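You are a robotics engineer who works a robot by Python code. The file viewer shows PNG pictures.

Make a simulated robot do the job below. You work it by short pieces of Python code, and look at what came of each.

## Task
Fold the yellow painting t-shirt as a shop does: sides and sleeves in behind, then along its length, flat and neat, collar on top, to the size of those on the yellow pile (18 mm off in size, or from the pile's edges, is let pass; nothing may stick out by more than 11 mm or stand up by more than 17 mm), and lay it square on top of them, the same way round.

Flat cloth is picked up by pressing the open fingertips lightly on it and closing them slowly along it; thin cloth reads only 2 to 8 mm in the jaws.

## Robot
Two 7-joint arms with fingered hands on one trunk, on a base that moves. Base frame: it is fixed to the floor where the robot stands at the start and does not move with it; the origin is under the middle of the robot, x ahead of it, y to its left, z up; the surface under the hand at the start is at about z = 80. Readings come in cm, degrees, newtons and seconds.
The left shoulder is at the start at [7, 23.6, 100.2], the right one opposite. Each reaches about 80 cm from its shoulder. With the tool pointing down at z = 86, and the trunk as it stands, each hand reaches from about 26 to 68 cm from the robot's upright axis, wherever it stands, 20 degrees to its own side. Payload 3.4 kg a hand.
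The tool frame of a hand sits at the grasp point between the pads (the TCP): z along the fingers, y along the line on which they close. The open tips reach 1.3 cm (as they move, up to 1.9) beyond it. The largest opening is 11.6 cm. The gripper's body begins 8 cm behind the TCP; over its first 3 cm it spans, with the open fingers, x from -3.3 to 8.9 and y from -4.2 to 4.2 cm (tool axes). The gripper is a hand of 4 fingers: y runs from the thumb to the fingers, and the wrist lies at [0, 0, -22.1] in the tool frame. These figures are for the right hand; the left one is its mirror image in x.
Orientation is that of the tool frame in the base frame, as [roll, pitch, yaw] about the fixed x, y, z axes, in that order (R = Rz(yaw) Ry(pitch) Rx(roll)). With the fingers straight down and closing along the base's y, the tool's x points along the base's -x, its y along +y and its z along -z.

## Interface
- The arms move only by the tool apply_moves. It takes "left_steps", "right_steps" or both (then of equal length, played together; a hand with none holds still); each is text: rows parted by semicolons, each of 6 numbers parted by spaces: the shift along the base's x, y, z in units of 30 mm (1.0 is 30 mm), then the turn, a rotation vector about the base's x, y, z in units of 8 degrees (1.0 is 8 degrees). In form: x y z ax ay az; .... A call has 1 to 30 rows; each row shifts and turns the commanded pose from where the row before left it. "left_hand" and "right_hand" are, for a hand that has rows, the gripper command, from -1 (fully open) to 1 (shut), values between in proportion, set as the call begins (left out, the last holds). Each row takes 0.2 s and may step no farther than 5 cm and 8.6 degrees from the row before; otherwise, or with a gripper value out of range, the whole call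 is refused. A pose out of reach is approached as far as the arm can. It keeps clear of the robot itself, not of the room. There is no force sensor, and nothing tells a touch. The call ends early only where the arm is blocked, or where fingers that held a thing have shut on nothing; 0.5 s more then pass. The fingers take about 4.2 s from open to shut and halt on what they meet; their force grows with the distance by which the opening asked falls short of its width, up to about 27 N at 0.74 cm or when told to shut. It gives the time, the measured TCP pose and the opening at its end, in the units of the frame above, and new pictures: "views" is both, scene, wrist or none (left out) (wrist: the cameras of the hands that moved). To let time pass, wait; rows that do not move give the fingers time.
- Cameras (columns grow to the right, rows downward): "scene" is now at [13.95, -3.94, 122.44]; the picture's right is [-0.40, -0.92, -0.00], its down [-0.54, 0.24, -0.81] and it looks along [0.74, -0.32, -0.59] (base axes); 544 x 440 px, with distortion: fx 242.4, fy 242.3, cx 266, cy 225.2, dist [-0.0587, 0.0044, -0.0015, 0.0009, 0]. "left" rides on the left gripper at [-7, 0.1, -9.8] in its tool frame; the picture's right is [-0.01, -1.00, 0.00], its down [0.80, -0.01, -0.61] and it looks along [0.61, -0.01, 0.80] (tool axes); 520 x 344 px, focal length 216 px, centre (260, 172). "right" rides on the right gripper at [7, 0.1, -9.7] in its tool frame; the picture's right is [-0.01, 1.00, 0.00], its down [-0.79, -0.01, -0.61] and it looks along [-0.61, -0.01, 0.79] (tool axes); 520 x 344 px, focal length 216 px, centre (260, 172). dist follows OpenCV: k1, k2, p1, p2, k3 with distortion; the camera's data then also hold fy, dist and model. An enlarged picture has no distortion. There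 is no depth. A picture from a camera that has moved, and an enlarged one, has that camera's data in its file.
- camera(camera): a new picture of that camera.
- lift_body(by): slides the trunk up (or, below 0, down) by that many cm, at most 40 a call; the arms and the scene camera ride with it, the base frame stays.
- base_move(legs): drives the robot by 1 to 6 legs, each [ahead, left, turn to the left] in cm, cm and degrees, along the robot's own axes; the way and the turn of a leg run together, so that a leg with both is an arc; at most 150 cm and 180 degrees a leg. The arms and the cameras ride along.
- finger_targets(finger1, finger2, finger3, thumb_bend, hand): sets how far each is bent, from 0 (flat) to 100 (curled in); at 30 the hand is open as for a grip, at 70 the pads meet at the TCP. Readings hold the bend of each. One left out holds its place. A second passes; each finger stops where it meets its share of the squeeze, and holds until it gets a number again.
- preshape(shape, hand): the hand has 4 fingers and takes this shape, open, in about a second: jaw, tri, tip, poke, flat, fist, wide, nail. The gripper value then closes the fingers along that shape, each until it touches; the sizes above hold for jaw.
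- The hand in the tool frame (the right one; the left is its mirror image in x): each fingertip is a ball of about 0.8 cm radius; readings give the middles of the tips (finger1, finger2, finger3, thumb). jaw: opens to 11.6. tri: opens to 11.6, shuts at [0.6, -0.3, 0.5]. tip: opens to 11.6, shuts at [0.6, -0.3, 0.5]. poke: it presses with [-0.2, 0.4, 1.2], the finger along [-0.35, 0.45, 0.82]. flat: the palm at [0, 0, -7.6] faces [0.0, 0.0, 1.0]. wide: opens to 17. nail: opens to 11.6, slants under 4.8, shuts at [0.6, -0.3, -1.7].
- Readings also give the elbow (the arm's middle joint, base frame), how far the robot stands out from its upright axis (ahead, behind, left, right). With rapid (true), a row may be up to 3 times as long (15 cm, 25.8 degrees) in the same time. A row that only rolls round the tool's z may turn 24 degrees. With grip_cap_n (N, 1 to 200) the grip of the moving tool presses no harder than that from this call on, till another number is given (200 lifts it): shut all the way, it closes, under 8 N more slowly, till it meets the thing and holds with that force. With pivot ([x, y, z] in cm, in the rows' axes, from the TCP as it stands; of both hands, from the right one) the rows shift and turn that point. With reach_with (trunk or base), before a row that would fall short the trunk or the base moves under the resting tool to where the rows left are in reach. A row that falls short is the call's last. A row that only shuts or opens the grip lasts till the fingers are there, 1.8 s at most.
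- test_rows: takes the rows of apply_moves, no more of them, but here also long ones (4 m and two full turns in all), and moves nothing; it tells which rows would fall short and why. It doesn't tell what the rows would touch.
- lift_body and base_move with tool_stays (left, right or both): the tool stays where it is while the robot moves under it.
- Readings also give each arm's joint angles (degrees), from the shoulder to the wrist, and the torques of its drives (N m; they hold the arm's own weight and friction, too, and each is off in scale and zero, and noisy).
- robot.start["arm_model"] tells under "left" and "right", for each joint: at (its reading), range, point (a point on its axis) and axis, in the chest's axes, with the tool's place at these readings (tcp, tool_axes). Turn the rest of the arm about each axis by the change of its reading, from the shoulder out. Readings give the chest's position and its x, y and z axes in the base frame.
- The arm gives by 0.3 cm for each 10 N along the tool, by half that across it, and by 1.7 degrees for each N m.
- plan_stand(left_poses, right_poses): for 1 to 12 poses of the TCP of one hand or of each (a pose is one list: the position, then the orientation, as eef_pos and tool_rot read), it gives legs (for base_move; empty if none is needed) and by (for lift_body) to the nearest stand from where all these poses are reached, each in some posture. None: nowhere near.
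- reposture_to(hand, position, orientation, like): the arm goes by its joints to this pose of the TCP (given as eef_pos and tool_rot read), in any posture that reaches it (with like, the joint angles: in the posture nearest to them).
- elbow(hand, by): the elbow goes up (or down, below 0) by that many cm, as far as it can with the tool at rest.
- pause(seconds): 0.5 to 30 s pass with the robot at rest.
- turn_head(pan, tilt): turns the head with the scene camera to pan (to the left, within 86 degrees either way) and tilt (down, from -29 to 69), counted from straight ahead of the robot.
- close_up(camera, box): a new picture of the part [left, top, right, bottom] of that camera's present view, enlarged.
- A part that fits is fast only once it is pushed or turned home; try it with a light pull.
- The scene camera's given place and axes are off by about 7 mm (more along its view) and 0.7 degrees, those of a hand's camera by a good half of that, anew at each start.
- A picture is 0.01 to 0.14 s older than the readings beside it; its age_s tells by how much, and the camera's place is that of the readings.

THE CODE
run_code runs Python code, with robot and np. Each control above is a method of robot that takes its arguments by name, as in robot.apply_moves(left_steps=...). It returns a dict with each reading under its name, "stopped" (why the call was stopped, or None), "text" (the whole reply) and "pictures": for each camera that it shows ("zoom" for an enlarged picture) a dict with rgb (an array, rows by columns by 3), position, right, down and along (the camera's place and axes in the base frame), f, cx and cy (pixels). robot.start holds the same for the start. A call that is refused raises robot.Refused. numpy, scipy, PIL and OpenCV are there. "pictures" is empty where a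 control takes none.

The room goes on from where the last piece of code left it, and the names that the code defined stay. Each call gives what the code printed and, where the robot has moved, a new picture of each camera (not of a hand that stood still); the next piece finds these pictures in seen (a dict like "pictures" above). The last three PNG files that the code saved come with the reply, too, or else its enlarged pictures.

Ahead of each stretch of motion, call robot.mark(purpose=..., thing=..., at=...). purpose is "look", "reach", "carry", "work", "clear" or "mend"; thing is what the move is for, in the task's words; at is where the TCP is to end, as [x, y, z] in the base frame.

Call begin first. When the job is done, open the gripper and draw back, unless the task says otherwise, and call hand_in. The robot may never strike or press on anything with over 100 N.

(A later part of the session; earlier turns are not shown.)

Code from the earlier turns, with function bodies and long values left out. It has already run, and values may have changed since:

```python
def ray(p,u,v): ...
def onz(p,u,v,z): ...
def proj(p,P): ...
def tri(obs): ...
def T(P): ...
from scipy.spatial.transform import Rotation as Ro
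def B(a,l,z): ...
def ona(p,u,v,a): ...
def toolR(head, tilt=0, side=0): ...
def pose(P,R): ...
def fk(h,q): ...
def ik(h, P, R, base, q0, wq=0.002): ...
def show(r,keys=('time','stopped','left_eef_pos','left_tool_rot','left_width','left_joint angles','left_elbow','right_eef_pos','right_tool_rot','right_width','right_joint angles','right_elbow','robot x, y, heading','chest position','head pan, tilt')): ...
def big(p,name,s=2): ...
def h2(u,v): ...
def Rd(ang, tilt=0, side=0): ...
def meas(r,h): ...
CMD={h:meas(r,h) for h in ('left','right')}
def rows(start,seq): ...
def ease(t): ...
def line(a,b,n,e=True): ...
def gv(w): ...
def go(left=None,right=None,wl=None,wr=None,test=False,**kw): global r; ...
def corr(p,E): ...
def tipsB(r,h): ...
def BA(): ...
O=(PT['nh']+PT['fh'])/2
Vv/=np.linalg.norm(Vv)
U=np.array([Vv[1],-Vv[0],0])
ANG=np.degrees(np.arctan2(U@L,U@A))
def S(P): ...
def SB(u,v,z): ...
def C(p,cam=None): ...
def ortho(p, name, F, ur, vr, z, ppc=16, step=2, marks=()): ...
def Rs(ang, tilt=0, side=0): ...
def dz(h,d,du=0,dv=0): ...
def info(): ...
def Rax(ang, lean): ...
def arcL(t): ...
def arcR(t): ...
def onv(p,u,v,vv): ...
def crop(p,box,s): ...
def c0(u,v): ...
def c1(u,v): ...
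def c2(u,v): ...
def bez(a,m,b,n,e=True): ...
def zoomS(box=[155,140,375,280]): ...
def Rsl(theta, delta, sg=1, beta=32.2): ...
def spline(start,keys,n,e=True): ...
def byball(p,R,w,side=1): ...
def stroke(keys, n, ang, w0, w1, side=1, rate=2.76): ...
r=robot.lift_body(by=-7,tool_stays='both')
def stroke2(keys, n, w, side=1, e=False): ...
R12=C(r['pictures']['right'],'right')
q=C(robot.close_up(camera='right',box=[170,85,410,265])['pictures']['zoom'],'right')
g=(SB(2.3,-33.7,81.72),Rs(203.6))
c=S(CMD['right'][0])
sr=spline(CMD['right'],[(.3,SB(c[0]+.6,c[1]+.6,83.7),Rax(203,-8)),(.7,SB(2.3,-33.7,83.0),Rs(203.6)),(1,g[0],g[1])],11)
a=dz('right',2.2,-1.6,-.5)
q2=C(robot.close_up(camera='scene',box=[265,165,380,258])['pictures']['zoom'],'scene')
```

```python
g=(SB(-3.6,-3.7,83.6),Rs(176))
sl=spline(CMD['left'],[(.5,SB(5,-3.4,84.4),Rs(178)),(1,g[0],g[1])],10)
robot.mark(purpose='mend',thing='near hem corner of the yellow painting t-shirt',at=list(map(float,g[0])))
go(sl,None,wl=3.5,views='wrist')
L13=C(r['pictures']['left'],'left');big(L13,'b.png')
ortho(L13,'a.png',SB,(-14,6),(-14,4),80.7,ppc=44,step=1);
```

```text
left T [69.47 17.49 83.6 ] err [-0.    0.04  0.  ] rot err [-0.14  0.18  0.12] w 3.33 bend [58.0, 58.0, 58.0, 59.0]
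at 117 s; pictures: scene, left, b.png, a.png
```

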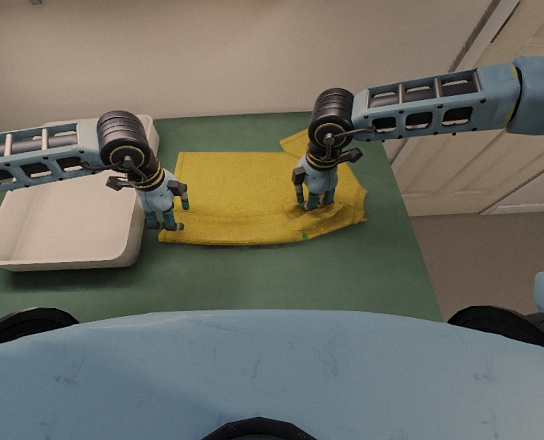

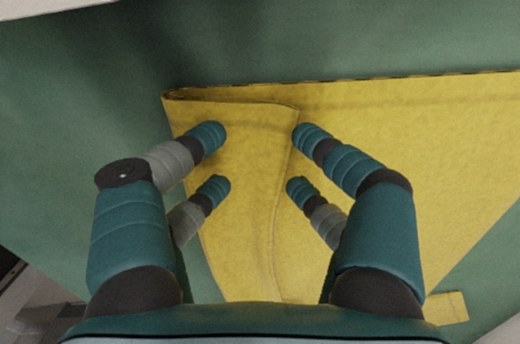

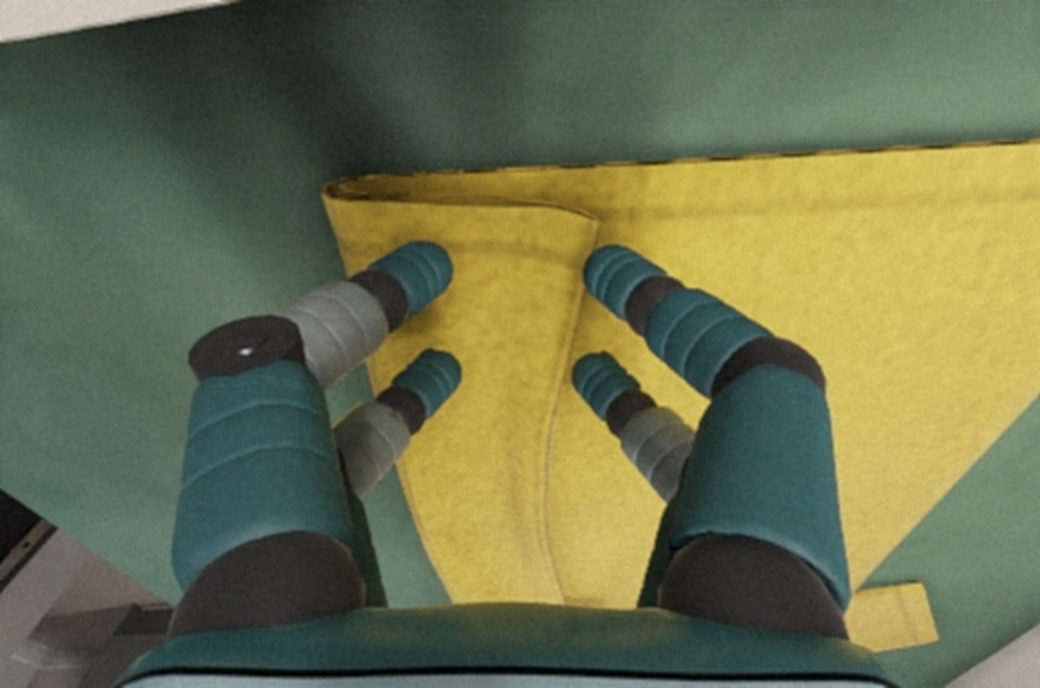

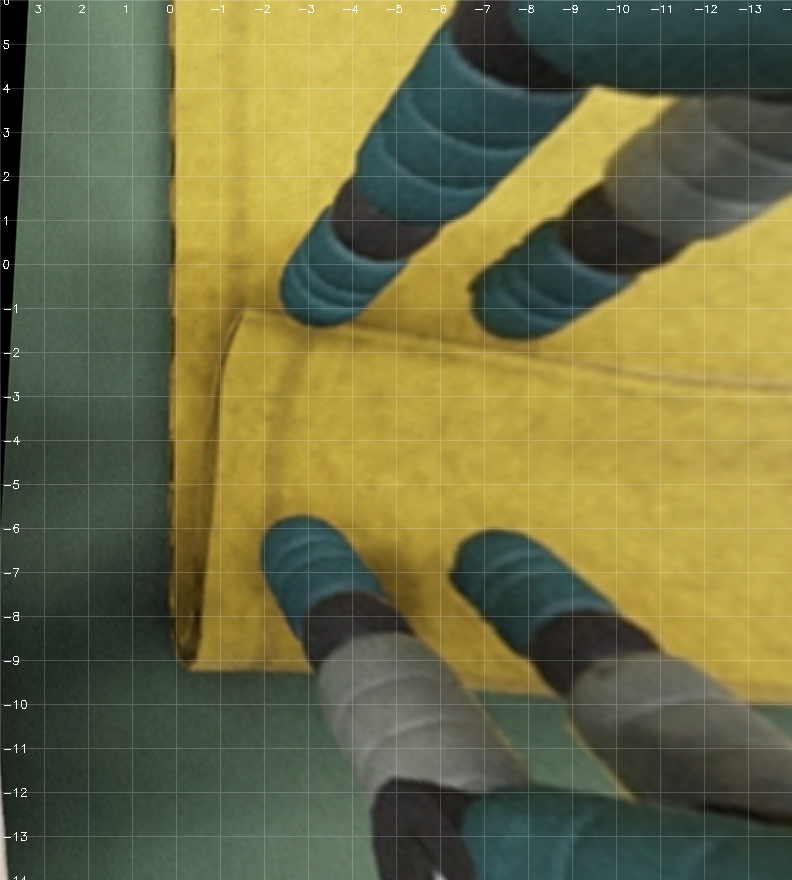

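```python
g=(SB(-4.6,-3.55,81.62),Rs(173))
robot.mark(purpose='mend',thing='near hem corner of the yellow painting t-shirt',at=list(map(float,g[0])))
go(line(CMD['left'],g,5),None)
a=dz('left',0.04,-.8)
go(line(CMD['left'],a,6,False)+[a]*2,None,wl=0,views='wrist');info()
big(r['pictures']['left'],'b.png')
```

```text
left T [68.55 17.65 81.71] err [ 0.07 -0.04  0.09] rot err [-0.08  0.27  0.12] w 3.53 bend [59.0, 58.0, 58.0, 57.0]
left T [67.78 17.75 81.77] err [0.09 0.   0.11] rot err [-0.21  0.23  0.12] w 0.0 bend [63.0, 68.0, 70.0, 70.0]
   left [5.85, 0.13, 3.3, 1.48, 0.11, 0.33, 0.01] [[-1.85, 1.79, 0.42], [1.94, 1.1, 0.49], [1.96, -0.71, 0.61], [-1.84, -0.3, 0.35]]
   right [12.09, -0.78, 5.94, -0.72, 0.0, 0.04, 0.01] [[1.88, 0.96, 0.59], [-1.96, 0.85, 0.56], [-1.86, -0.8, 0.55], [1.78, -0.5, 0.58]]
at 120 s; pictures: scene, left, b.png
```

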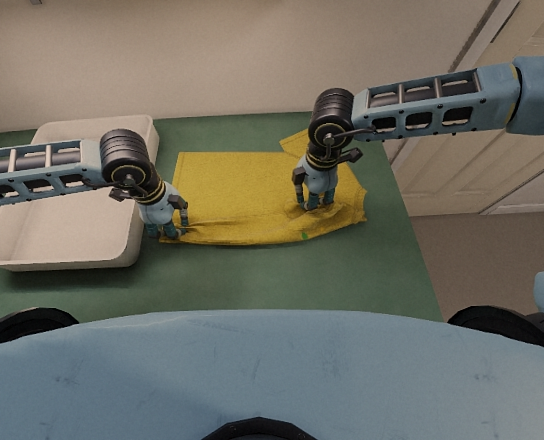

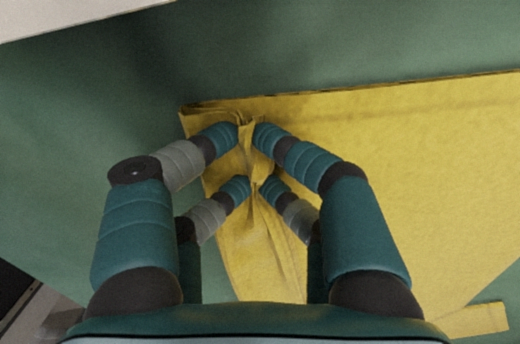

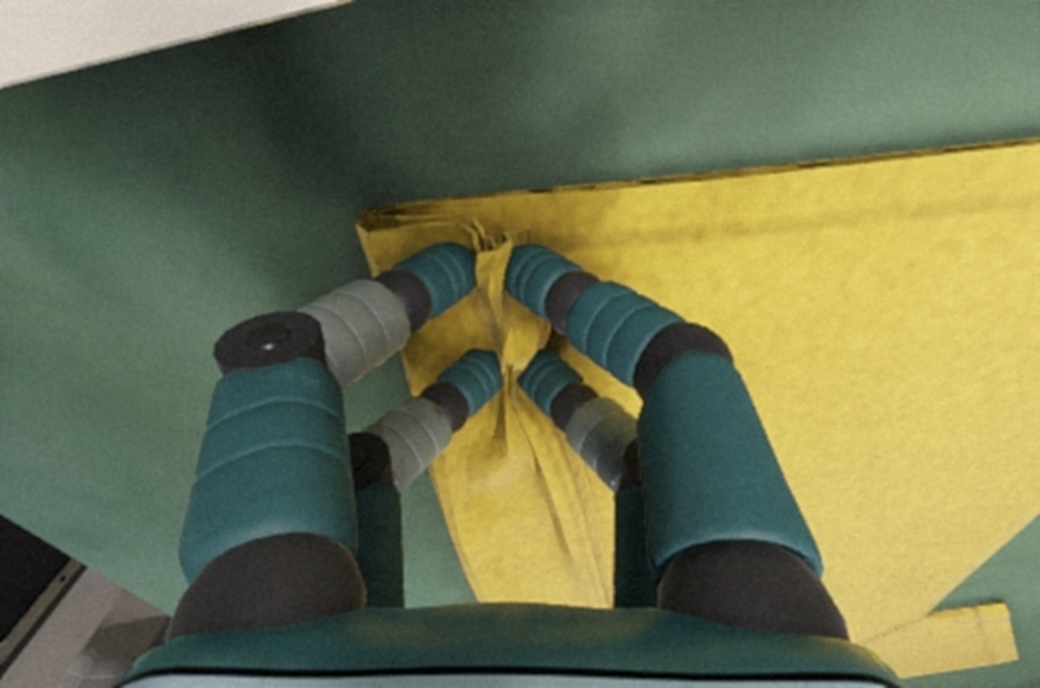

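```python
robot.mark(purpose='mend',thing='near side and sleeve of the yellow painting t-shirt',at=list(map(float,SB(-8.5,-34.6,91.8))))
keep=dict(CMD)
r=robot.lift_body(by=7,tool_stays='both')
for h in CMD: print(h,meas(r,h)[0]-CMD[h][0])
sr=spline(CMD['right'],[(.45,SB(-3.2,-34.4,88.2),Rs(194)),(1,SB(-9.0,-34.7,91.6),Rs(180))],12)
sl=spline(CMD['left'],[(.45,SB(-6.9,-3.3,83.9),Rs(177)),(1,SB(-9.0,-3.1,85.3),Rs(180))],12)
t=go(sl,sr,test=True)
if 'every row is in reach' in t['text']:
    go(sl,sr,views='wrist')
    Z9=zoomS();ortho(Z9,'a.png',SB,(-20,30),(-54,6),80.3,ppc=18)
    big(r['pictures']['left'],'b.png');big(r['pictures']['right'],'c.png')
```

```text
left [ 0.06 -0.02  0.1 ]
right [ 0.01 -0.02 -0.04]
every row is in reach
left fingertips at the last pose, as now bent (base frame): [[66.2, 1.1, 85.0], [65.1, -2.5, 84.8], [66.6, -3.1, 84.7], [67.6, 0.5, 85.0]]
right fingertips at the last pose, as now bent (base frame): [[53.4, -31.9, 91.0], [55.0, -28.5, 91.0], [56.4, -29.0, 91.0], [54.9, -32.4, 91.0]]
left T [64.12 18.51 85.28] err [-0.02  0.02 -0.02] rot err [-0.11  0.26 -0.38] w 0.0 bend [66.0, 69.0, 70.0, 70.0]
right T [ 61.62 -13.04  91.62] err [ 0.08 -0.04  0.02] rot err [ 0.11 -0.26  0.32] w 0.0 bend [68.0, 70.0, 70.0, 70.0]
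at 125 s; pictures: scene, right, left, a.png, b.png, c.png
```

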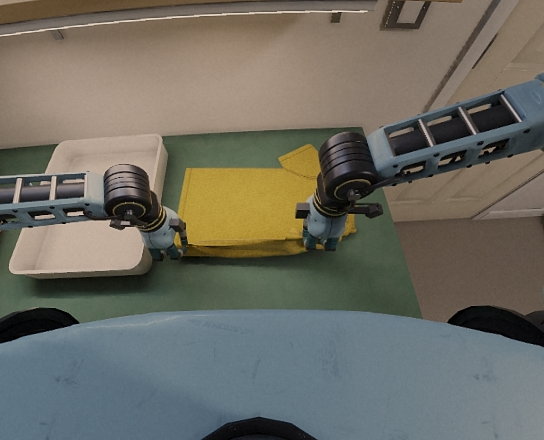

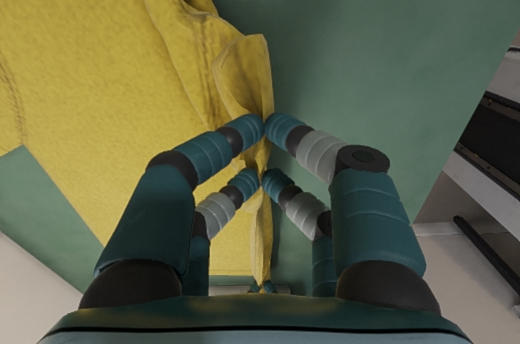

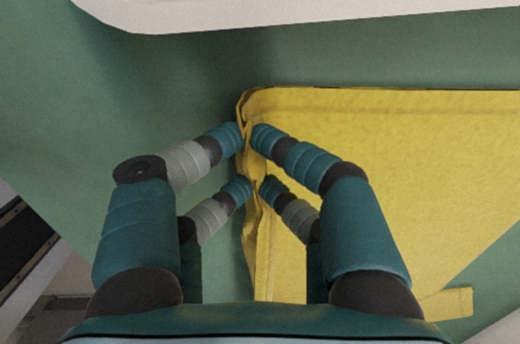

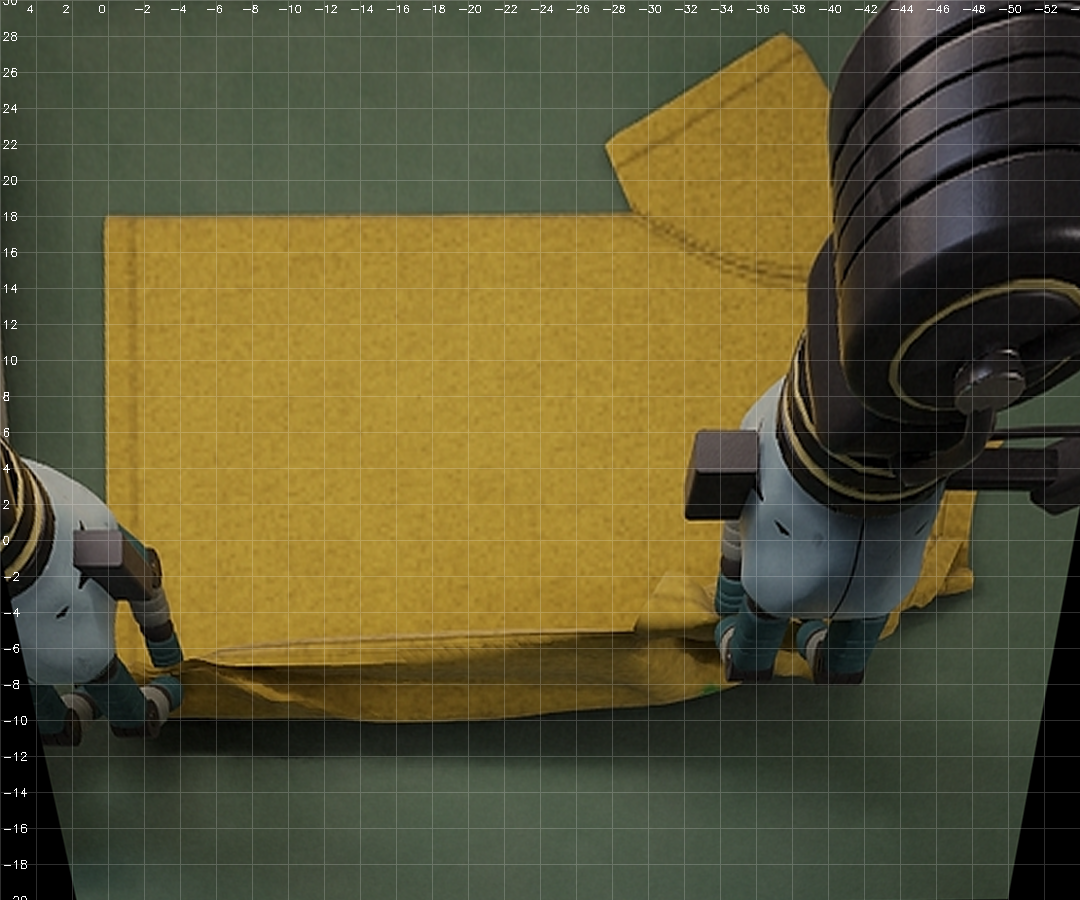

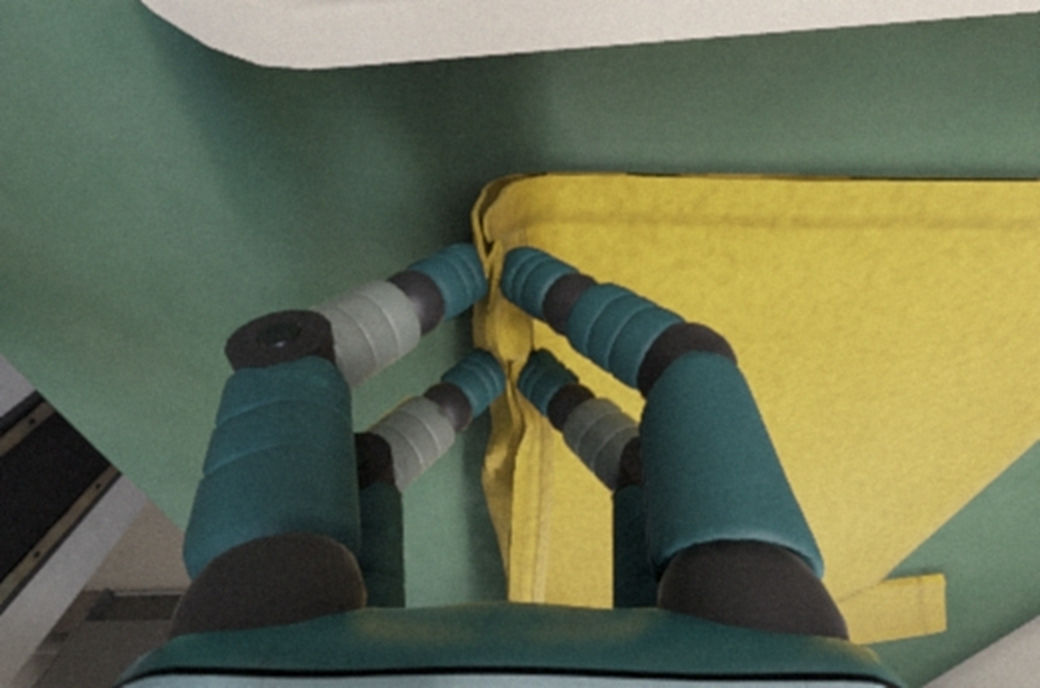

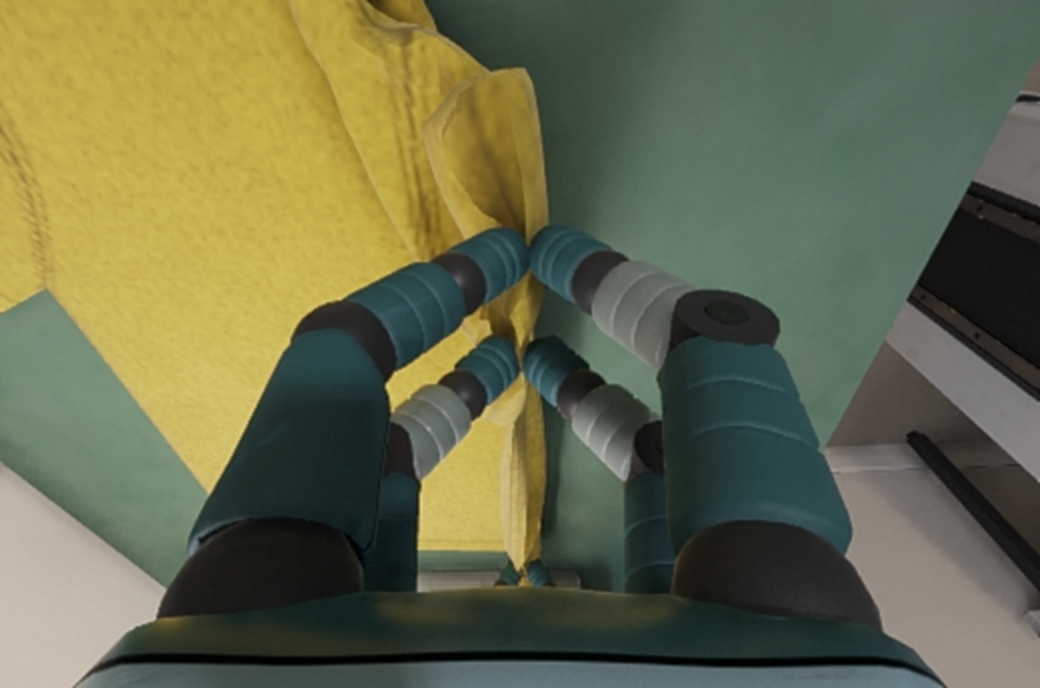

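```python
sr=spline(CMD['right'],[(.5,SB(-15.6,-34.8,87.9),Rs(162)),(1,SB(-20.8,-34.9,83.2),Rs(146))],15)
sl=spline(CMD['left'],[(.5,SB(-11.3,-3.1,84.4),Rs(180)),(1,SB(-13.0,-3.1,83.0),Rs(180))],15)
t=go(sl,sr,test=True)
if 'every row is in reach' in t['text']:
    robot.mark(purpose='mend',thing='near side and sleeve of the yellow painting t-shirt',at=list(map(float,sr[-1][0])))
    go(sl,sr,views='wrist')
    Z9=zoomS([155,150,385,310]);ortho(Z9,'a.png',SB,(-26,24),(-54,6),80.3,ppc=18)
    big(r['pictures']['left'],'b.png');big(r['pictures']['right'],'c.png')
```

```text
right hand would fall short: row 11 (row 11: joint 4 at its end (1 is at the shoulder); short by 1.1 cm and 2.0 degrees; the last pose is in reach with the trunk moved by 5.0 cm; with reach_with the robot looks for a place from which the rows are in reach)
left fingertips at the last pose, as now bent (base frame): [[62.5, 2.6, 82.6], [61.4, -1.0, 82.4], [62.9, -1.6, 82.3], [63.9, 1.9, 82.6]]
right fingertips at the last pose, as now bent (base frame): [[41.9, -26.6, 82.6], [45.2, -24.6, 82.6], [46.0, -25.9, 82.6], [42.8, -27.8, 82.6]]
at 125 s; pictures: scene
```

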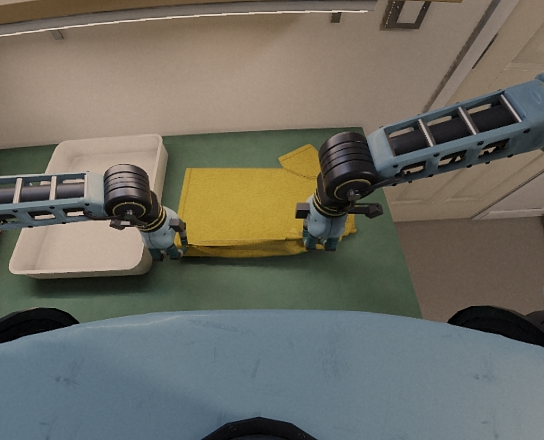

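```python
sr=spline(CMD['right'],[(.5,SB(-15.6,-34.8,87.7),Rsl(45,45)),(1,SB(-20.6,-34.9,83.1),Rsl(8,83))],15)
t=go(sl,sr,test=True)
if 'every row is in reach' in t['text']:
    robot.mark(purpose='mend',thing='near side and sleeve of the yellow painting t-shirt',at=list(map(float,sr[-1][0])))
    go(sl,sr,views='wrist')
    Z9=zoomS([155,150,385,310]);ortho(Z9,'a.png',SB,(-26,24),(-54,6),80.3,ppc=18)
    big(r['pictures']['left'],'b.png');big(r['pictures']['right'],'c.png')
```

```text
every row is in reach
left fingertips at the last pose, as now bent (base frame): [[62.5, 2.6, 82.6], [61.4, -1.0, 82.4], [62.9, -1.6, 82.3], [63.9, 1.9, 82.6]]
right fingertips at the last pose, as now bent (base frame): [[42.1, -26.8, 82.6], [45.3, -24.7, 82.3], [46.2, -25.9, 82.3], [43.1, -27.9, 82.6]]
left T [60.19 18.87 83.02] err [0.04 0.05 0.02] rot err [-0.11  0.26 -0.38] w 0.0 bend [66.0, 69.0, 70.0, 70.0]
right T [ 50.04 -12.26  83.  ] err [ 0.07 -0.02 -0.1 ] rot err [0.07 0.11 0.26] w 0.0 bend [68.0, 70.0, 70.0, 70.0]
at 129 s; pictures: scene, right, left, a.png, b.png, c.png
```

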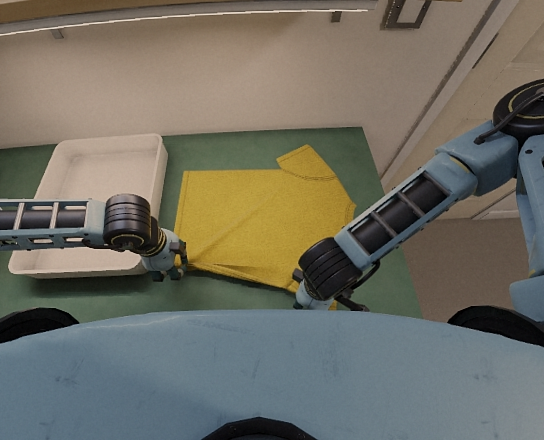

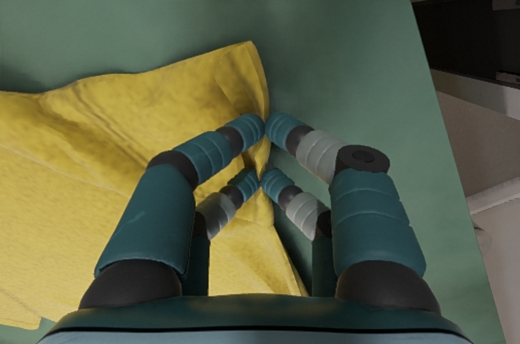

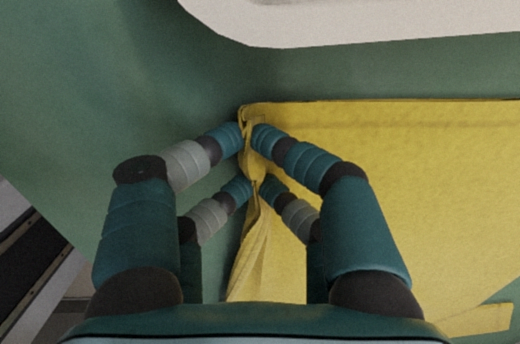

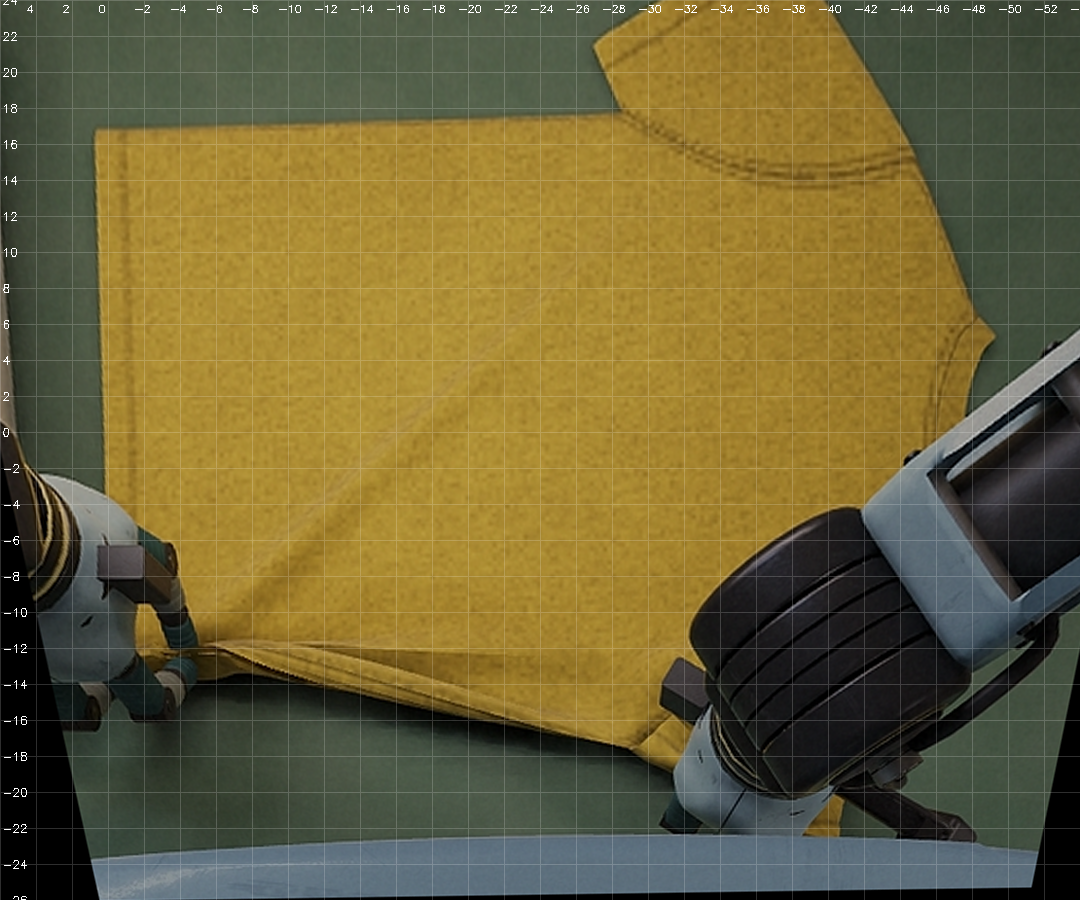

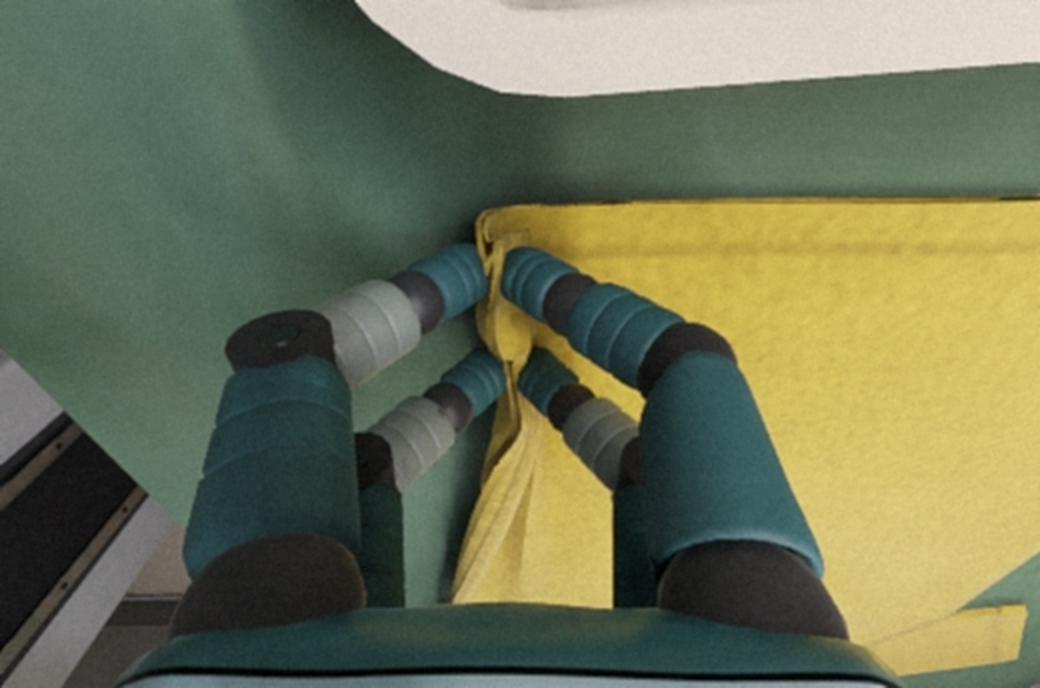

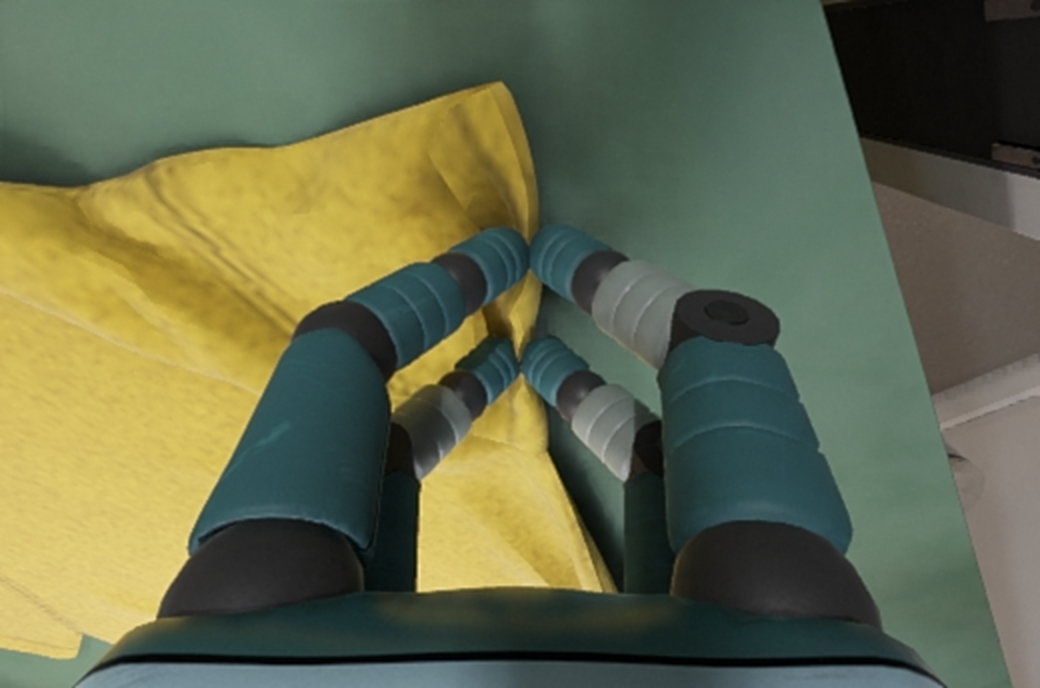

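```python
R14=C(r['pictures']['right'],'right');L14=C(r['pictures']['left'],'left')
ortho(R14,'a.png',SB,(-28,30),(-54,-14),80.3,ppc=17)
q=robot.close_up(camera='left',box=[190,85,330,280])['pictures']['zoom'];big(q,'b.png',3)
for h in ('left','right'): print(h,[S(p) for p in tipsB(r,h)])
```

```text
left [array([-14.42,  -1.13,  82.7 ]), array([-13.97,  -4.9 ,  82.55]), array([-12.43,  -4.9 ,  82.42]), array([-12.81,  -1.3 ,  82.67])]
right [array([-22.35, -36.04,  82.55]), array([-20.24, -32.84,  82.29]), array([-18.89, -33.79,  82.31]), array([-21.05, -36.72,  82.56])]
at 130 s; pictures: a.png, b.png
```

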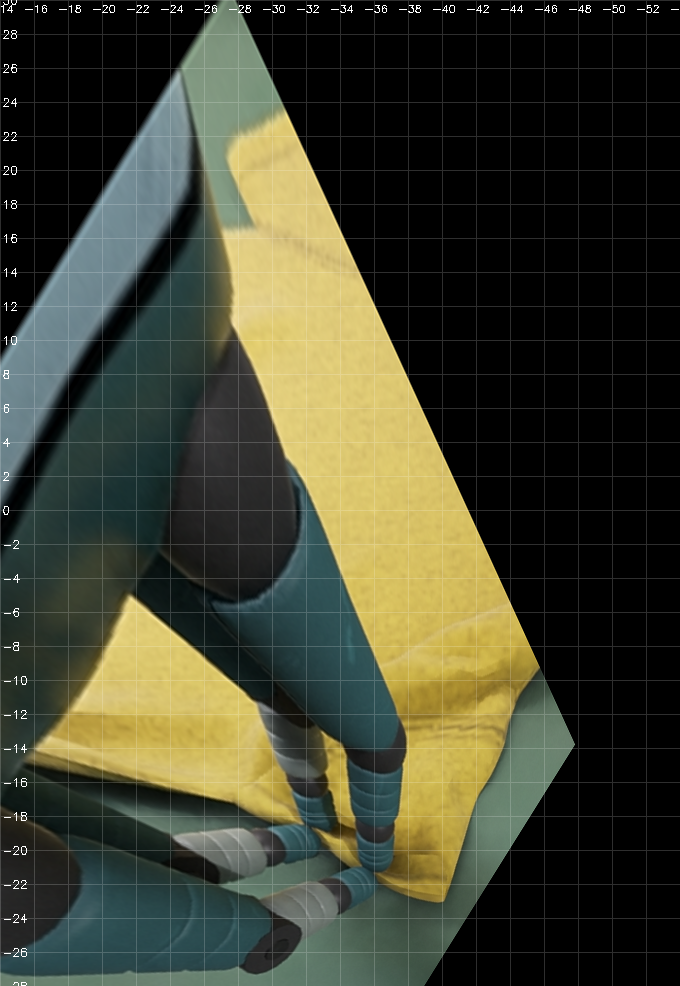

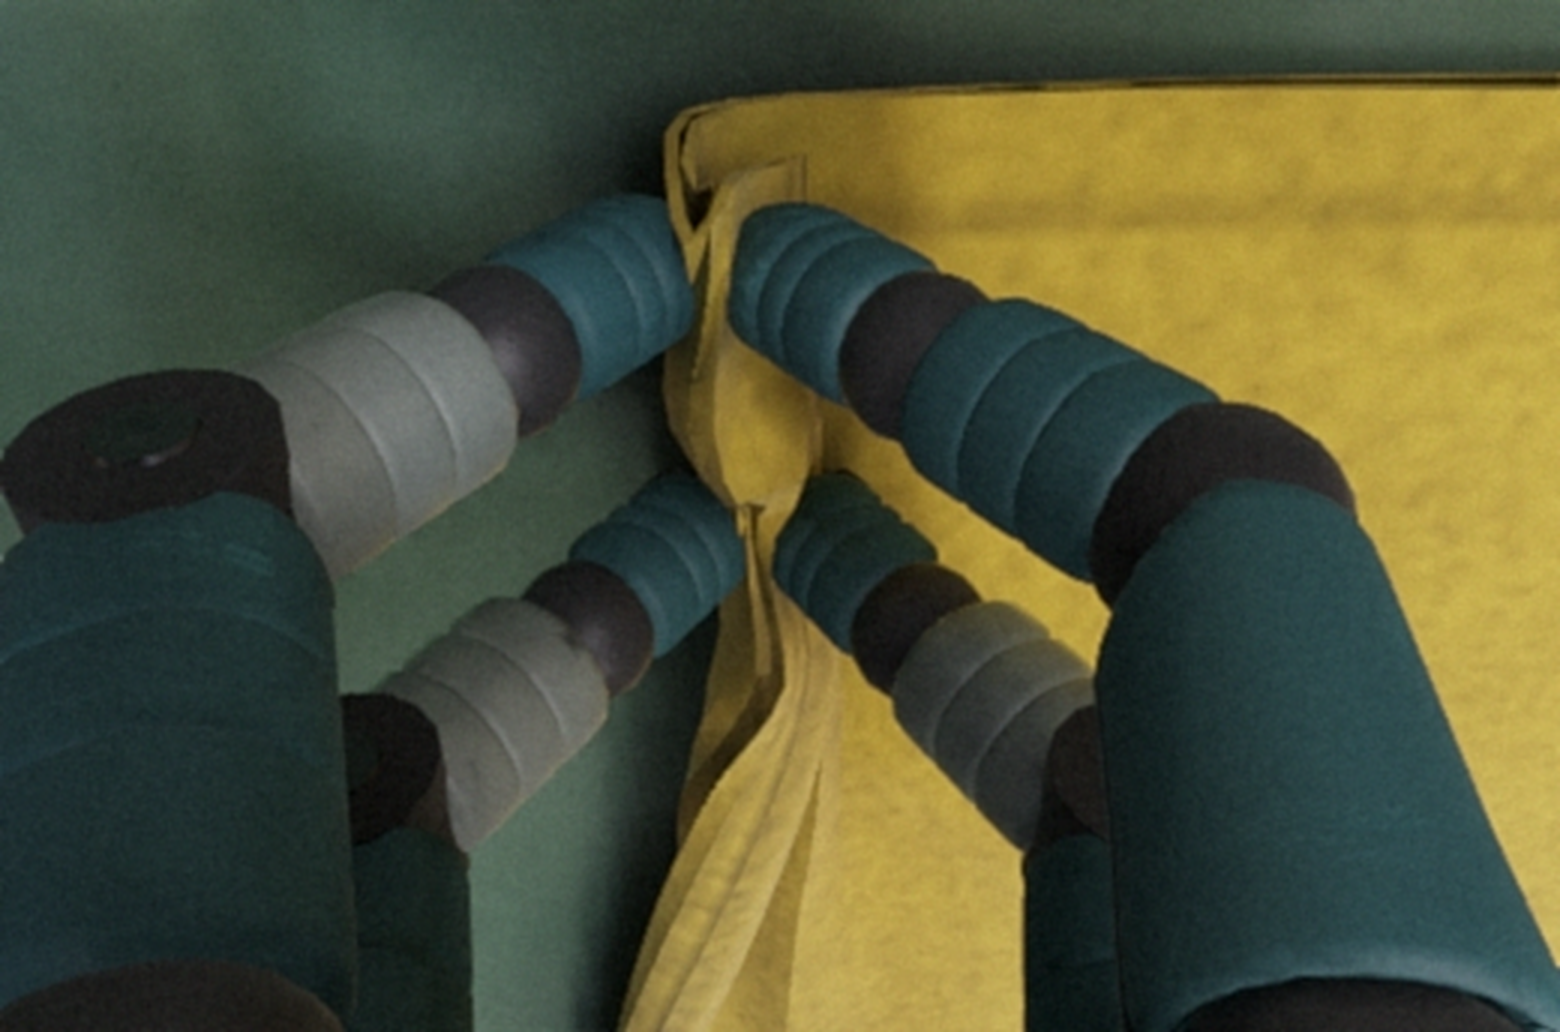

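```python
Rn=Ro.from_rotvec([0,0,np.radians(-9)])*CMD['right'][1]
g=(SB(-22.9,-34.5,82.7),Rn)
sr=line(CMD['right'],g,7)
t=go(None,sr,test=True)
if 'every row is in reach' in t['text']:
    robot.mark(purpose='mend',thing='near sleeve of the yellow painting t-shirt',at=list(map(float,sr[-1][0])))
    go(None,sr,views='wrist')
    Z9=zoomS([155,130,385,310]);ortho(Z9,'a.png',SB,(-24,30),(-54,6),80.3,ppc=18)
    R14=C(r['pictures']['right'],'right');big(R14,'c.png');ortho(R14,'b.png',SB,(-28,0),(-54,-24),80.3,ppc=25)
```

```text
every row is in reach
right fingertips at the last pose, as now bent (base frame): [[40.1, -25.2, 82.2], [43.5, -23.6, 81.9], [44.2, -25.0, 81.9], [40.9, -26.5, 82.2]]
right T [ 47.87 -11.64  82.6 ] err [ 0.17  0.02 -0.1 ] rot err [0.08 0.1  0.16] w 0.0 bend [68.0, 70.0, 70.0, 70.0]
at 132 s; pictures: scene, right, a.png, c.png, b.png
```

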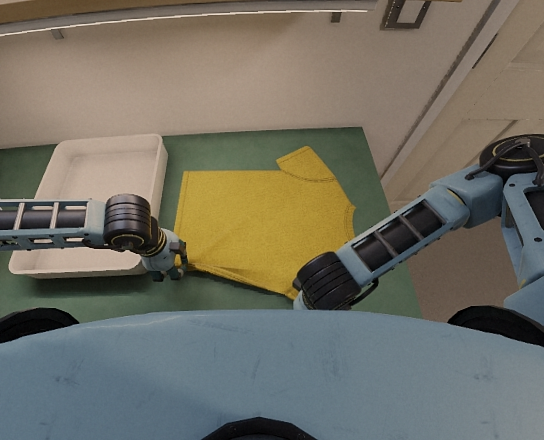

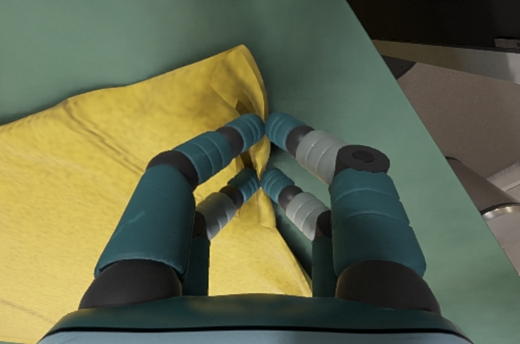

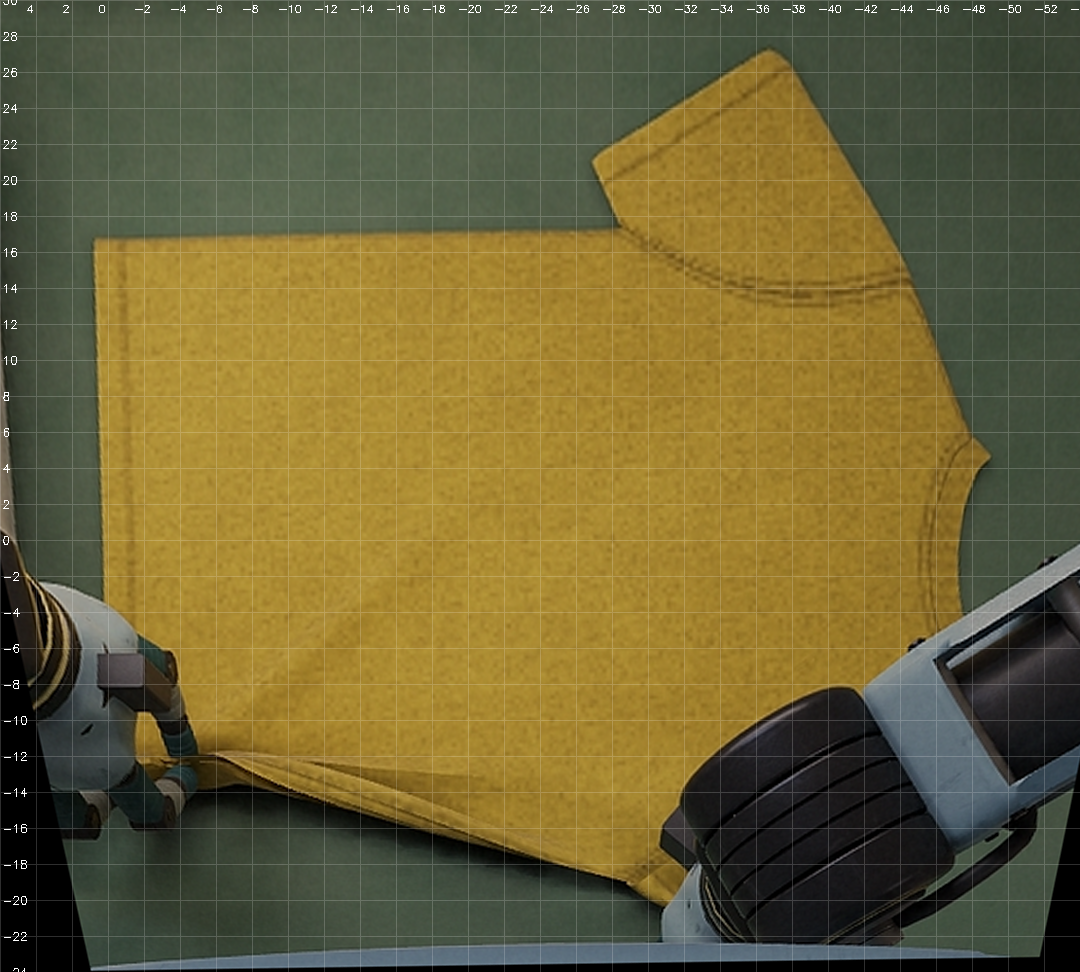

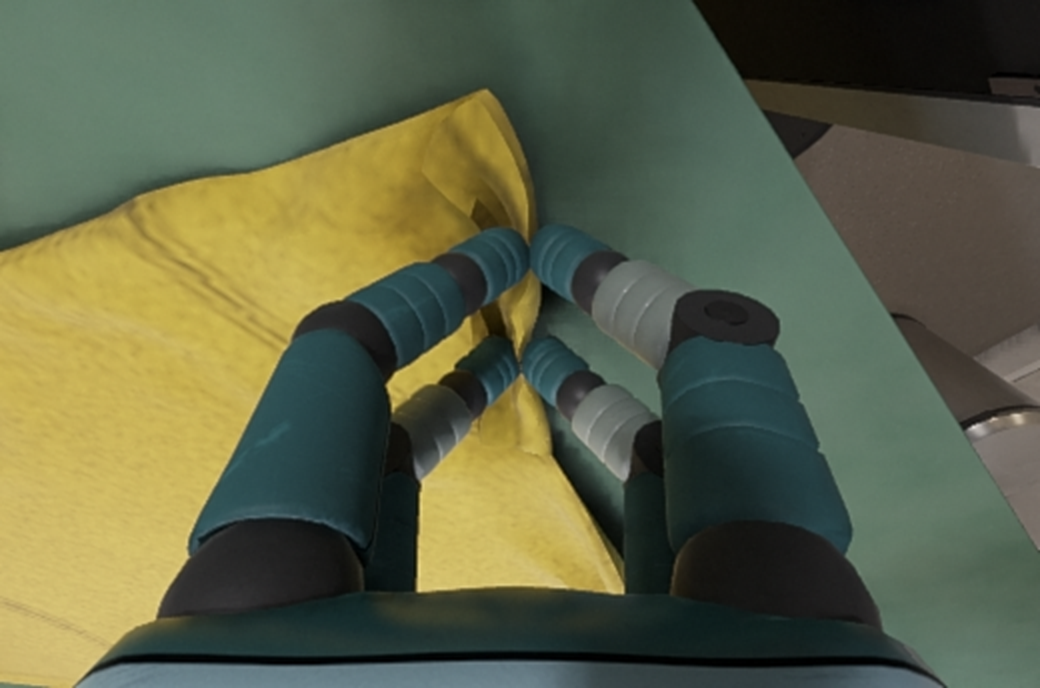

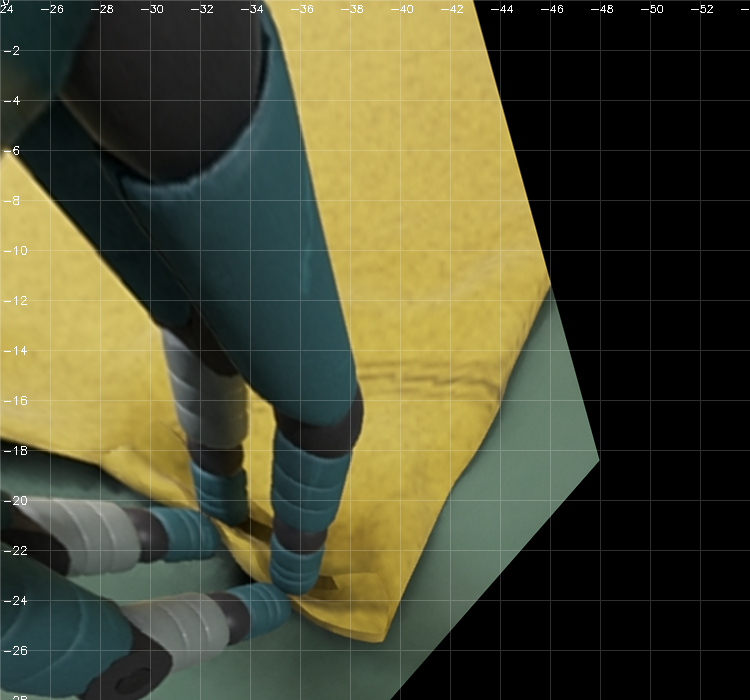

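```python
O0,U0,V0,ANG0=O.copy(),U.copy(),Vv.copy(),ANG
def reframe(du,dv,deg):
    global O,U,Vv,ANG
    O=O+du*U+dv*Vv;Rz=Ro.from_euler('z',deg,degrees=True);U=Rz.apply(U);Vv=Rz.apply(Vv);ANG+=deg
reframe(-1.4,0.45,0.7)
print(S(CMD['left'][0]),S(CMD['right'][0]))
sr=spline(CMD['right'],[(.22,SB(-16.6,-34.8,88.2),Rax(160,8)),(.47,SB(-9.3,-34.8,91.6),Rax(182,8)),(.76,SB(-3.2,-34.7,86.9),Rs(203)),(1,SB(1.0,-34.5,82.4),Rs(215))],26)
sl=spline(CMD['left'],[(.22,SB(-10.8,-3.4,83.8),Rs(180)),(.47,SB(-9.3,-3.4,84.4),Rs(180)),(.76,SB(-7.8,-3.4,83.4),Rs(178)),(1,SB(-6.8,-3.4,82.3),Rs(177))],26)
t=go(sl,sr,test=True)
if 'every row is in reach' in t['text']:
    robot.mark(purpose='work',thing='fold near side and sleeve of the yellow painting t-shirt',at=list(map(float,sr[-1][0])))
    go(sl,sr,views='wrist')
    Z9=zoomS();ortho(Z9,'a.png',SB,(-20,30),(-54,6),80.5,ppc=18)
    big(r['pictures']['left'],'b.png');big(r['pictures']['right'],'c.png')
```

```text
[-11.64  -3.41  83.  ] [-21.93 -34.68  82.7 ]
every row is in reach
left fingertips at the last pose, as now bent (base frame): [[67.1, 0.9, 82.0], [65.9, -2.7, 81.8], [67.3, -3.4, 81.7], [68.5, 0.2, 82.0]]
right fingertips at the last pose, as now bent (base frame): [[63.2, -35.4, 81.7], [62.5, -31.6, 81.8], [63.9, -31.3, 81.8], [64.6, -34.9, 81.7]]
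left T [64.98 18.52 82.33] err [-0.01  0.03  0.03] rot err [-0.05  0.13 -0.08] w 0.0 bend [66.0, 69.0, 70.0, 70.0]
right T [ 70.63 -13.14  82.33] err [ 0.04 -0.07 -0.07] rot err [ 0.05  0.22 -0.08] w 0.0 bend [68.0, 70.0, 71.0, 70.0]
at 138 s; pictures: scene, right, left, a.png, b.png, c.png
```

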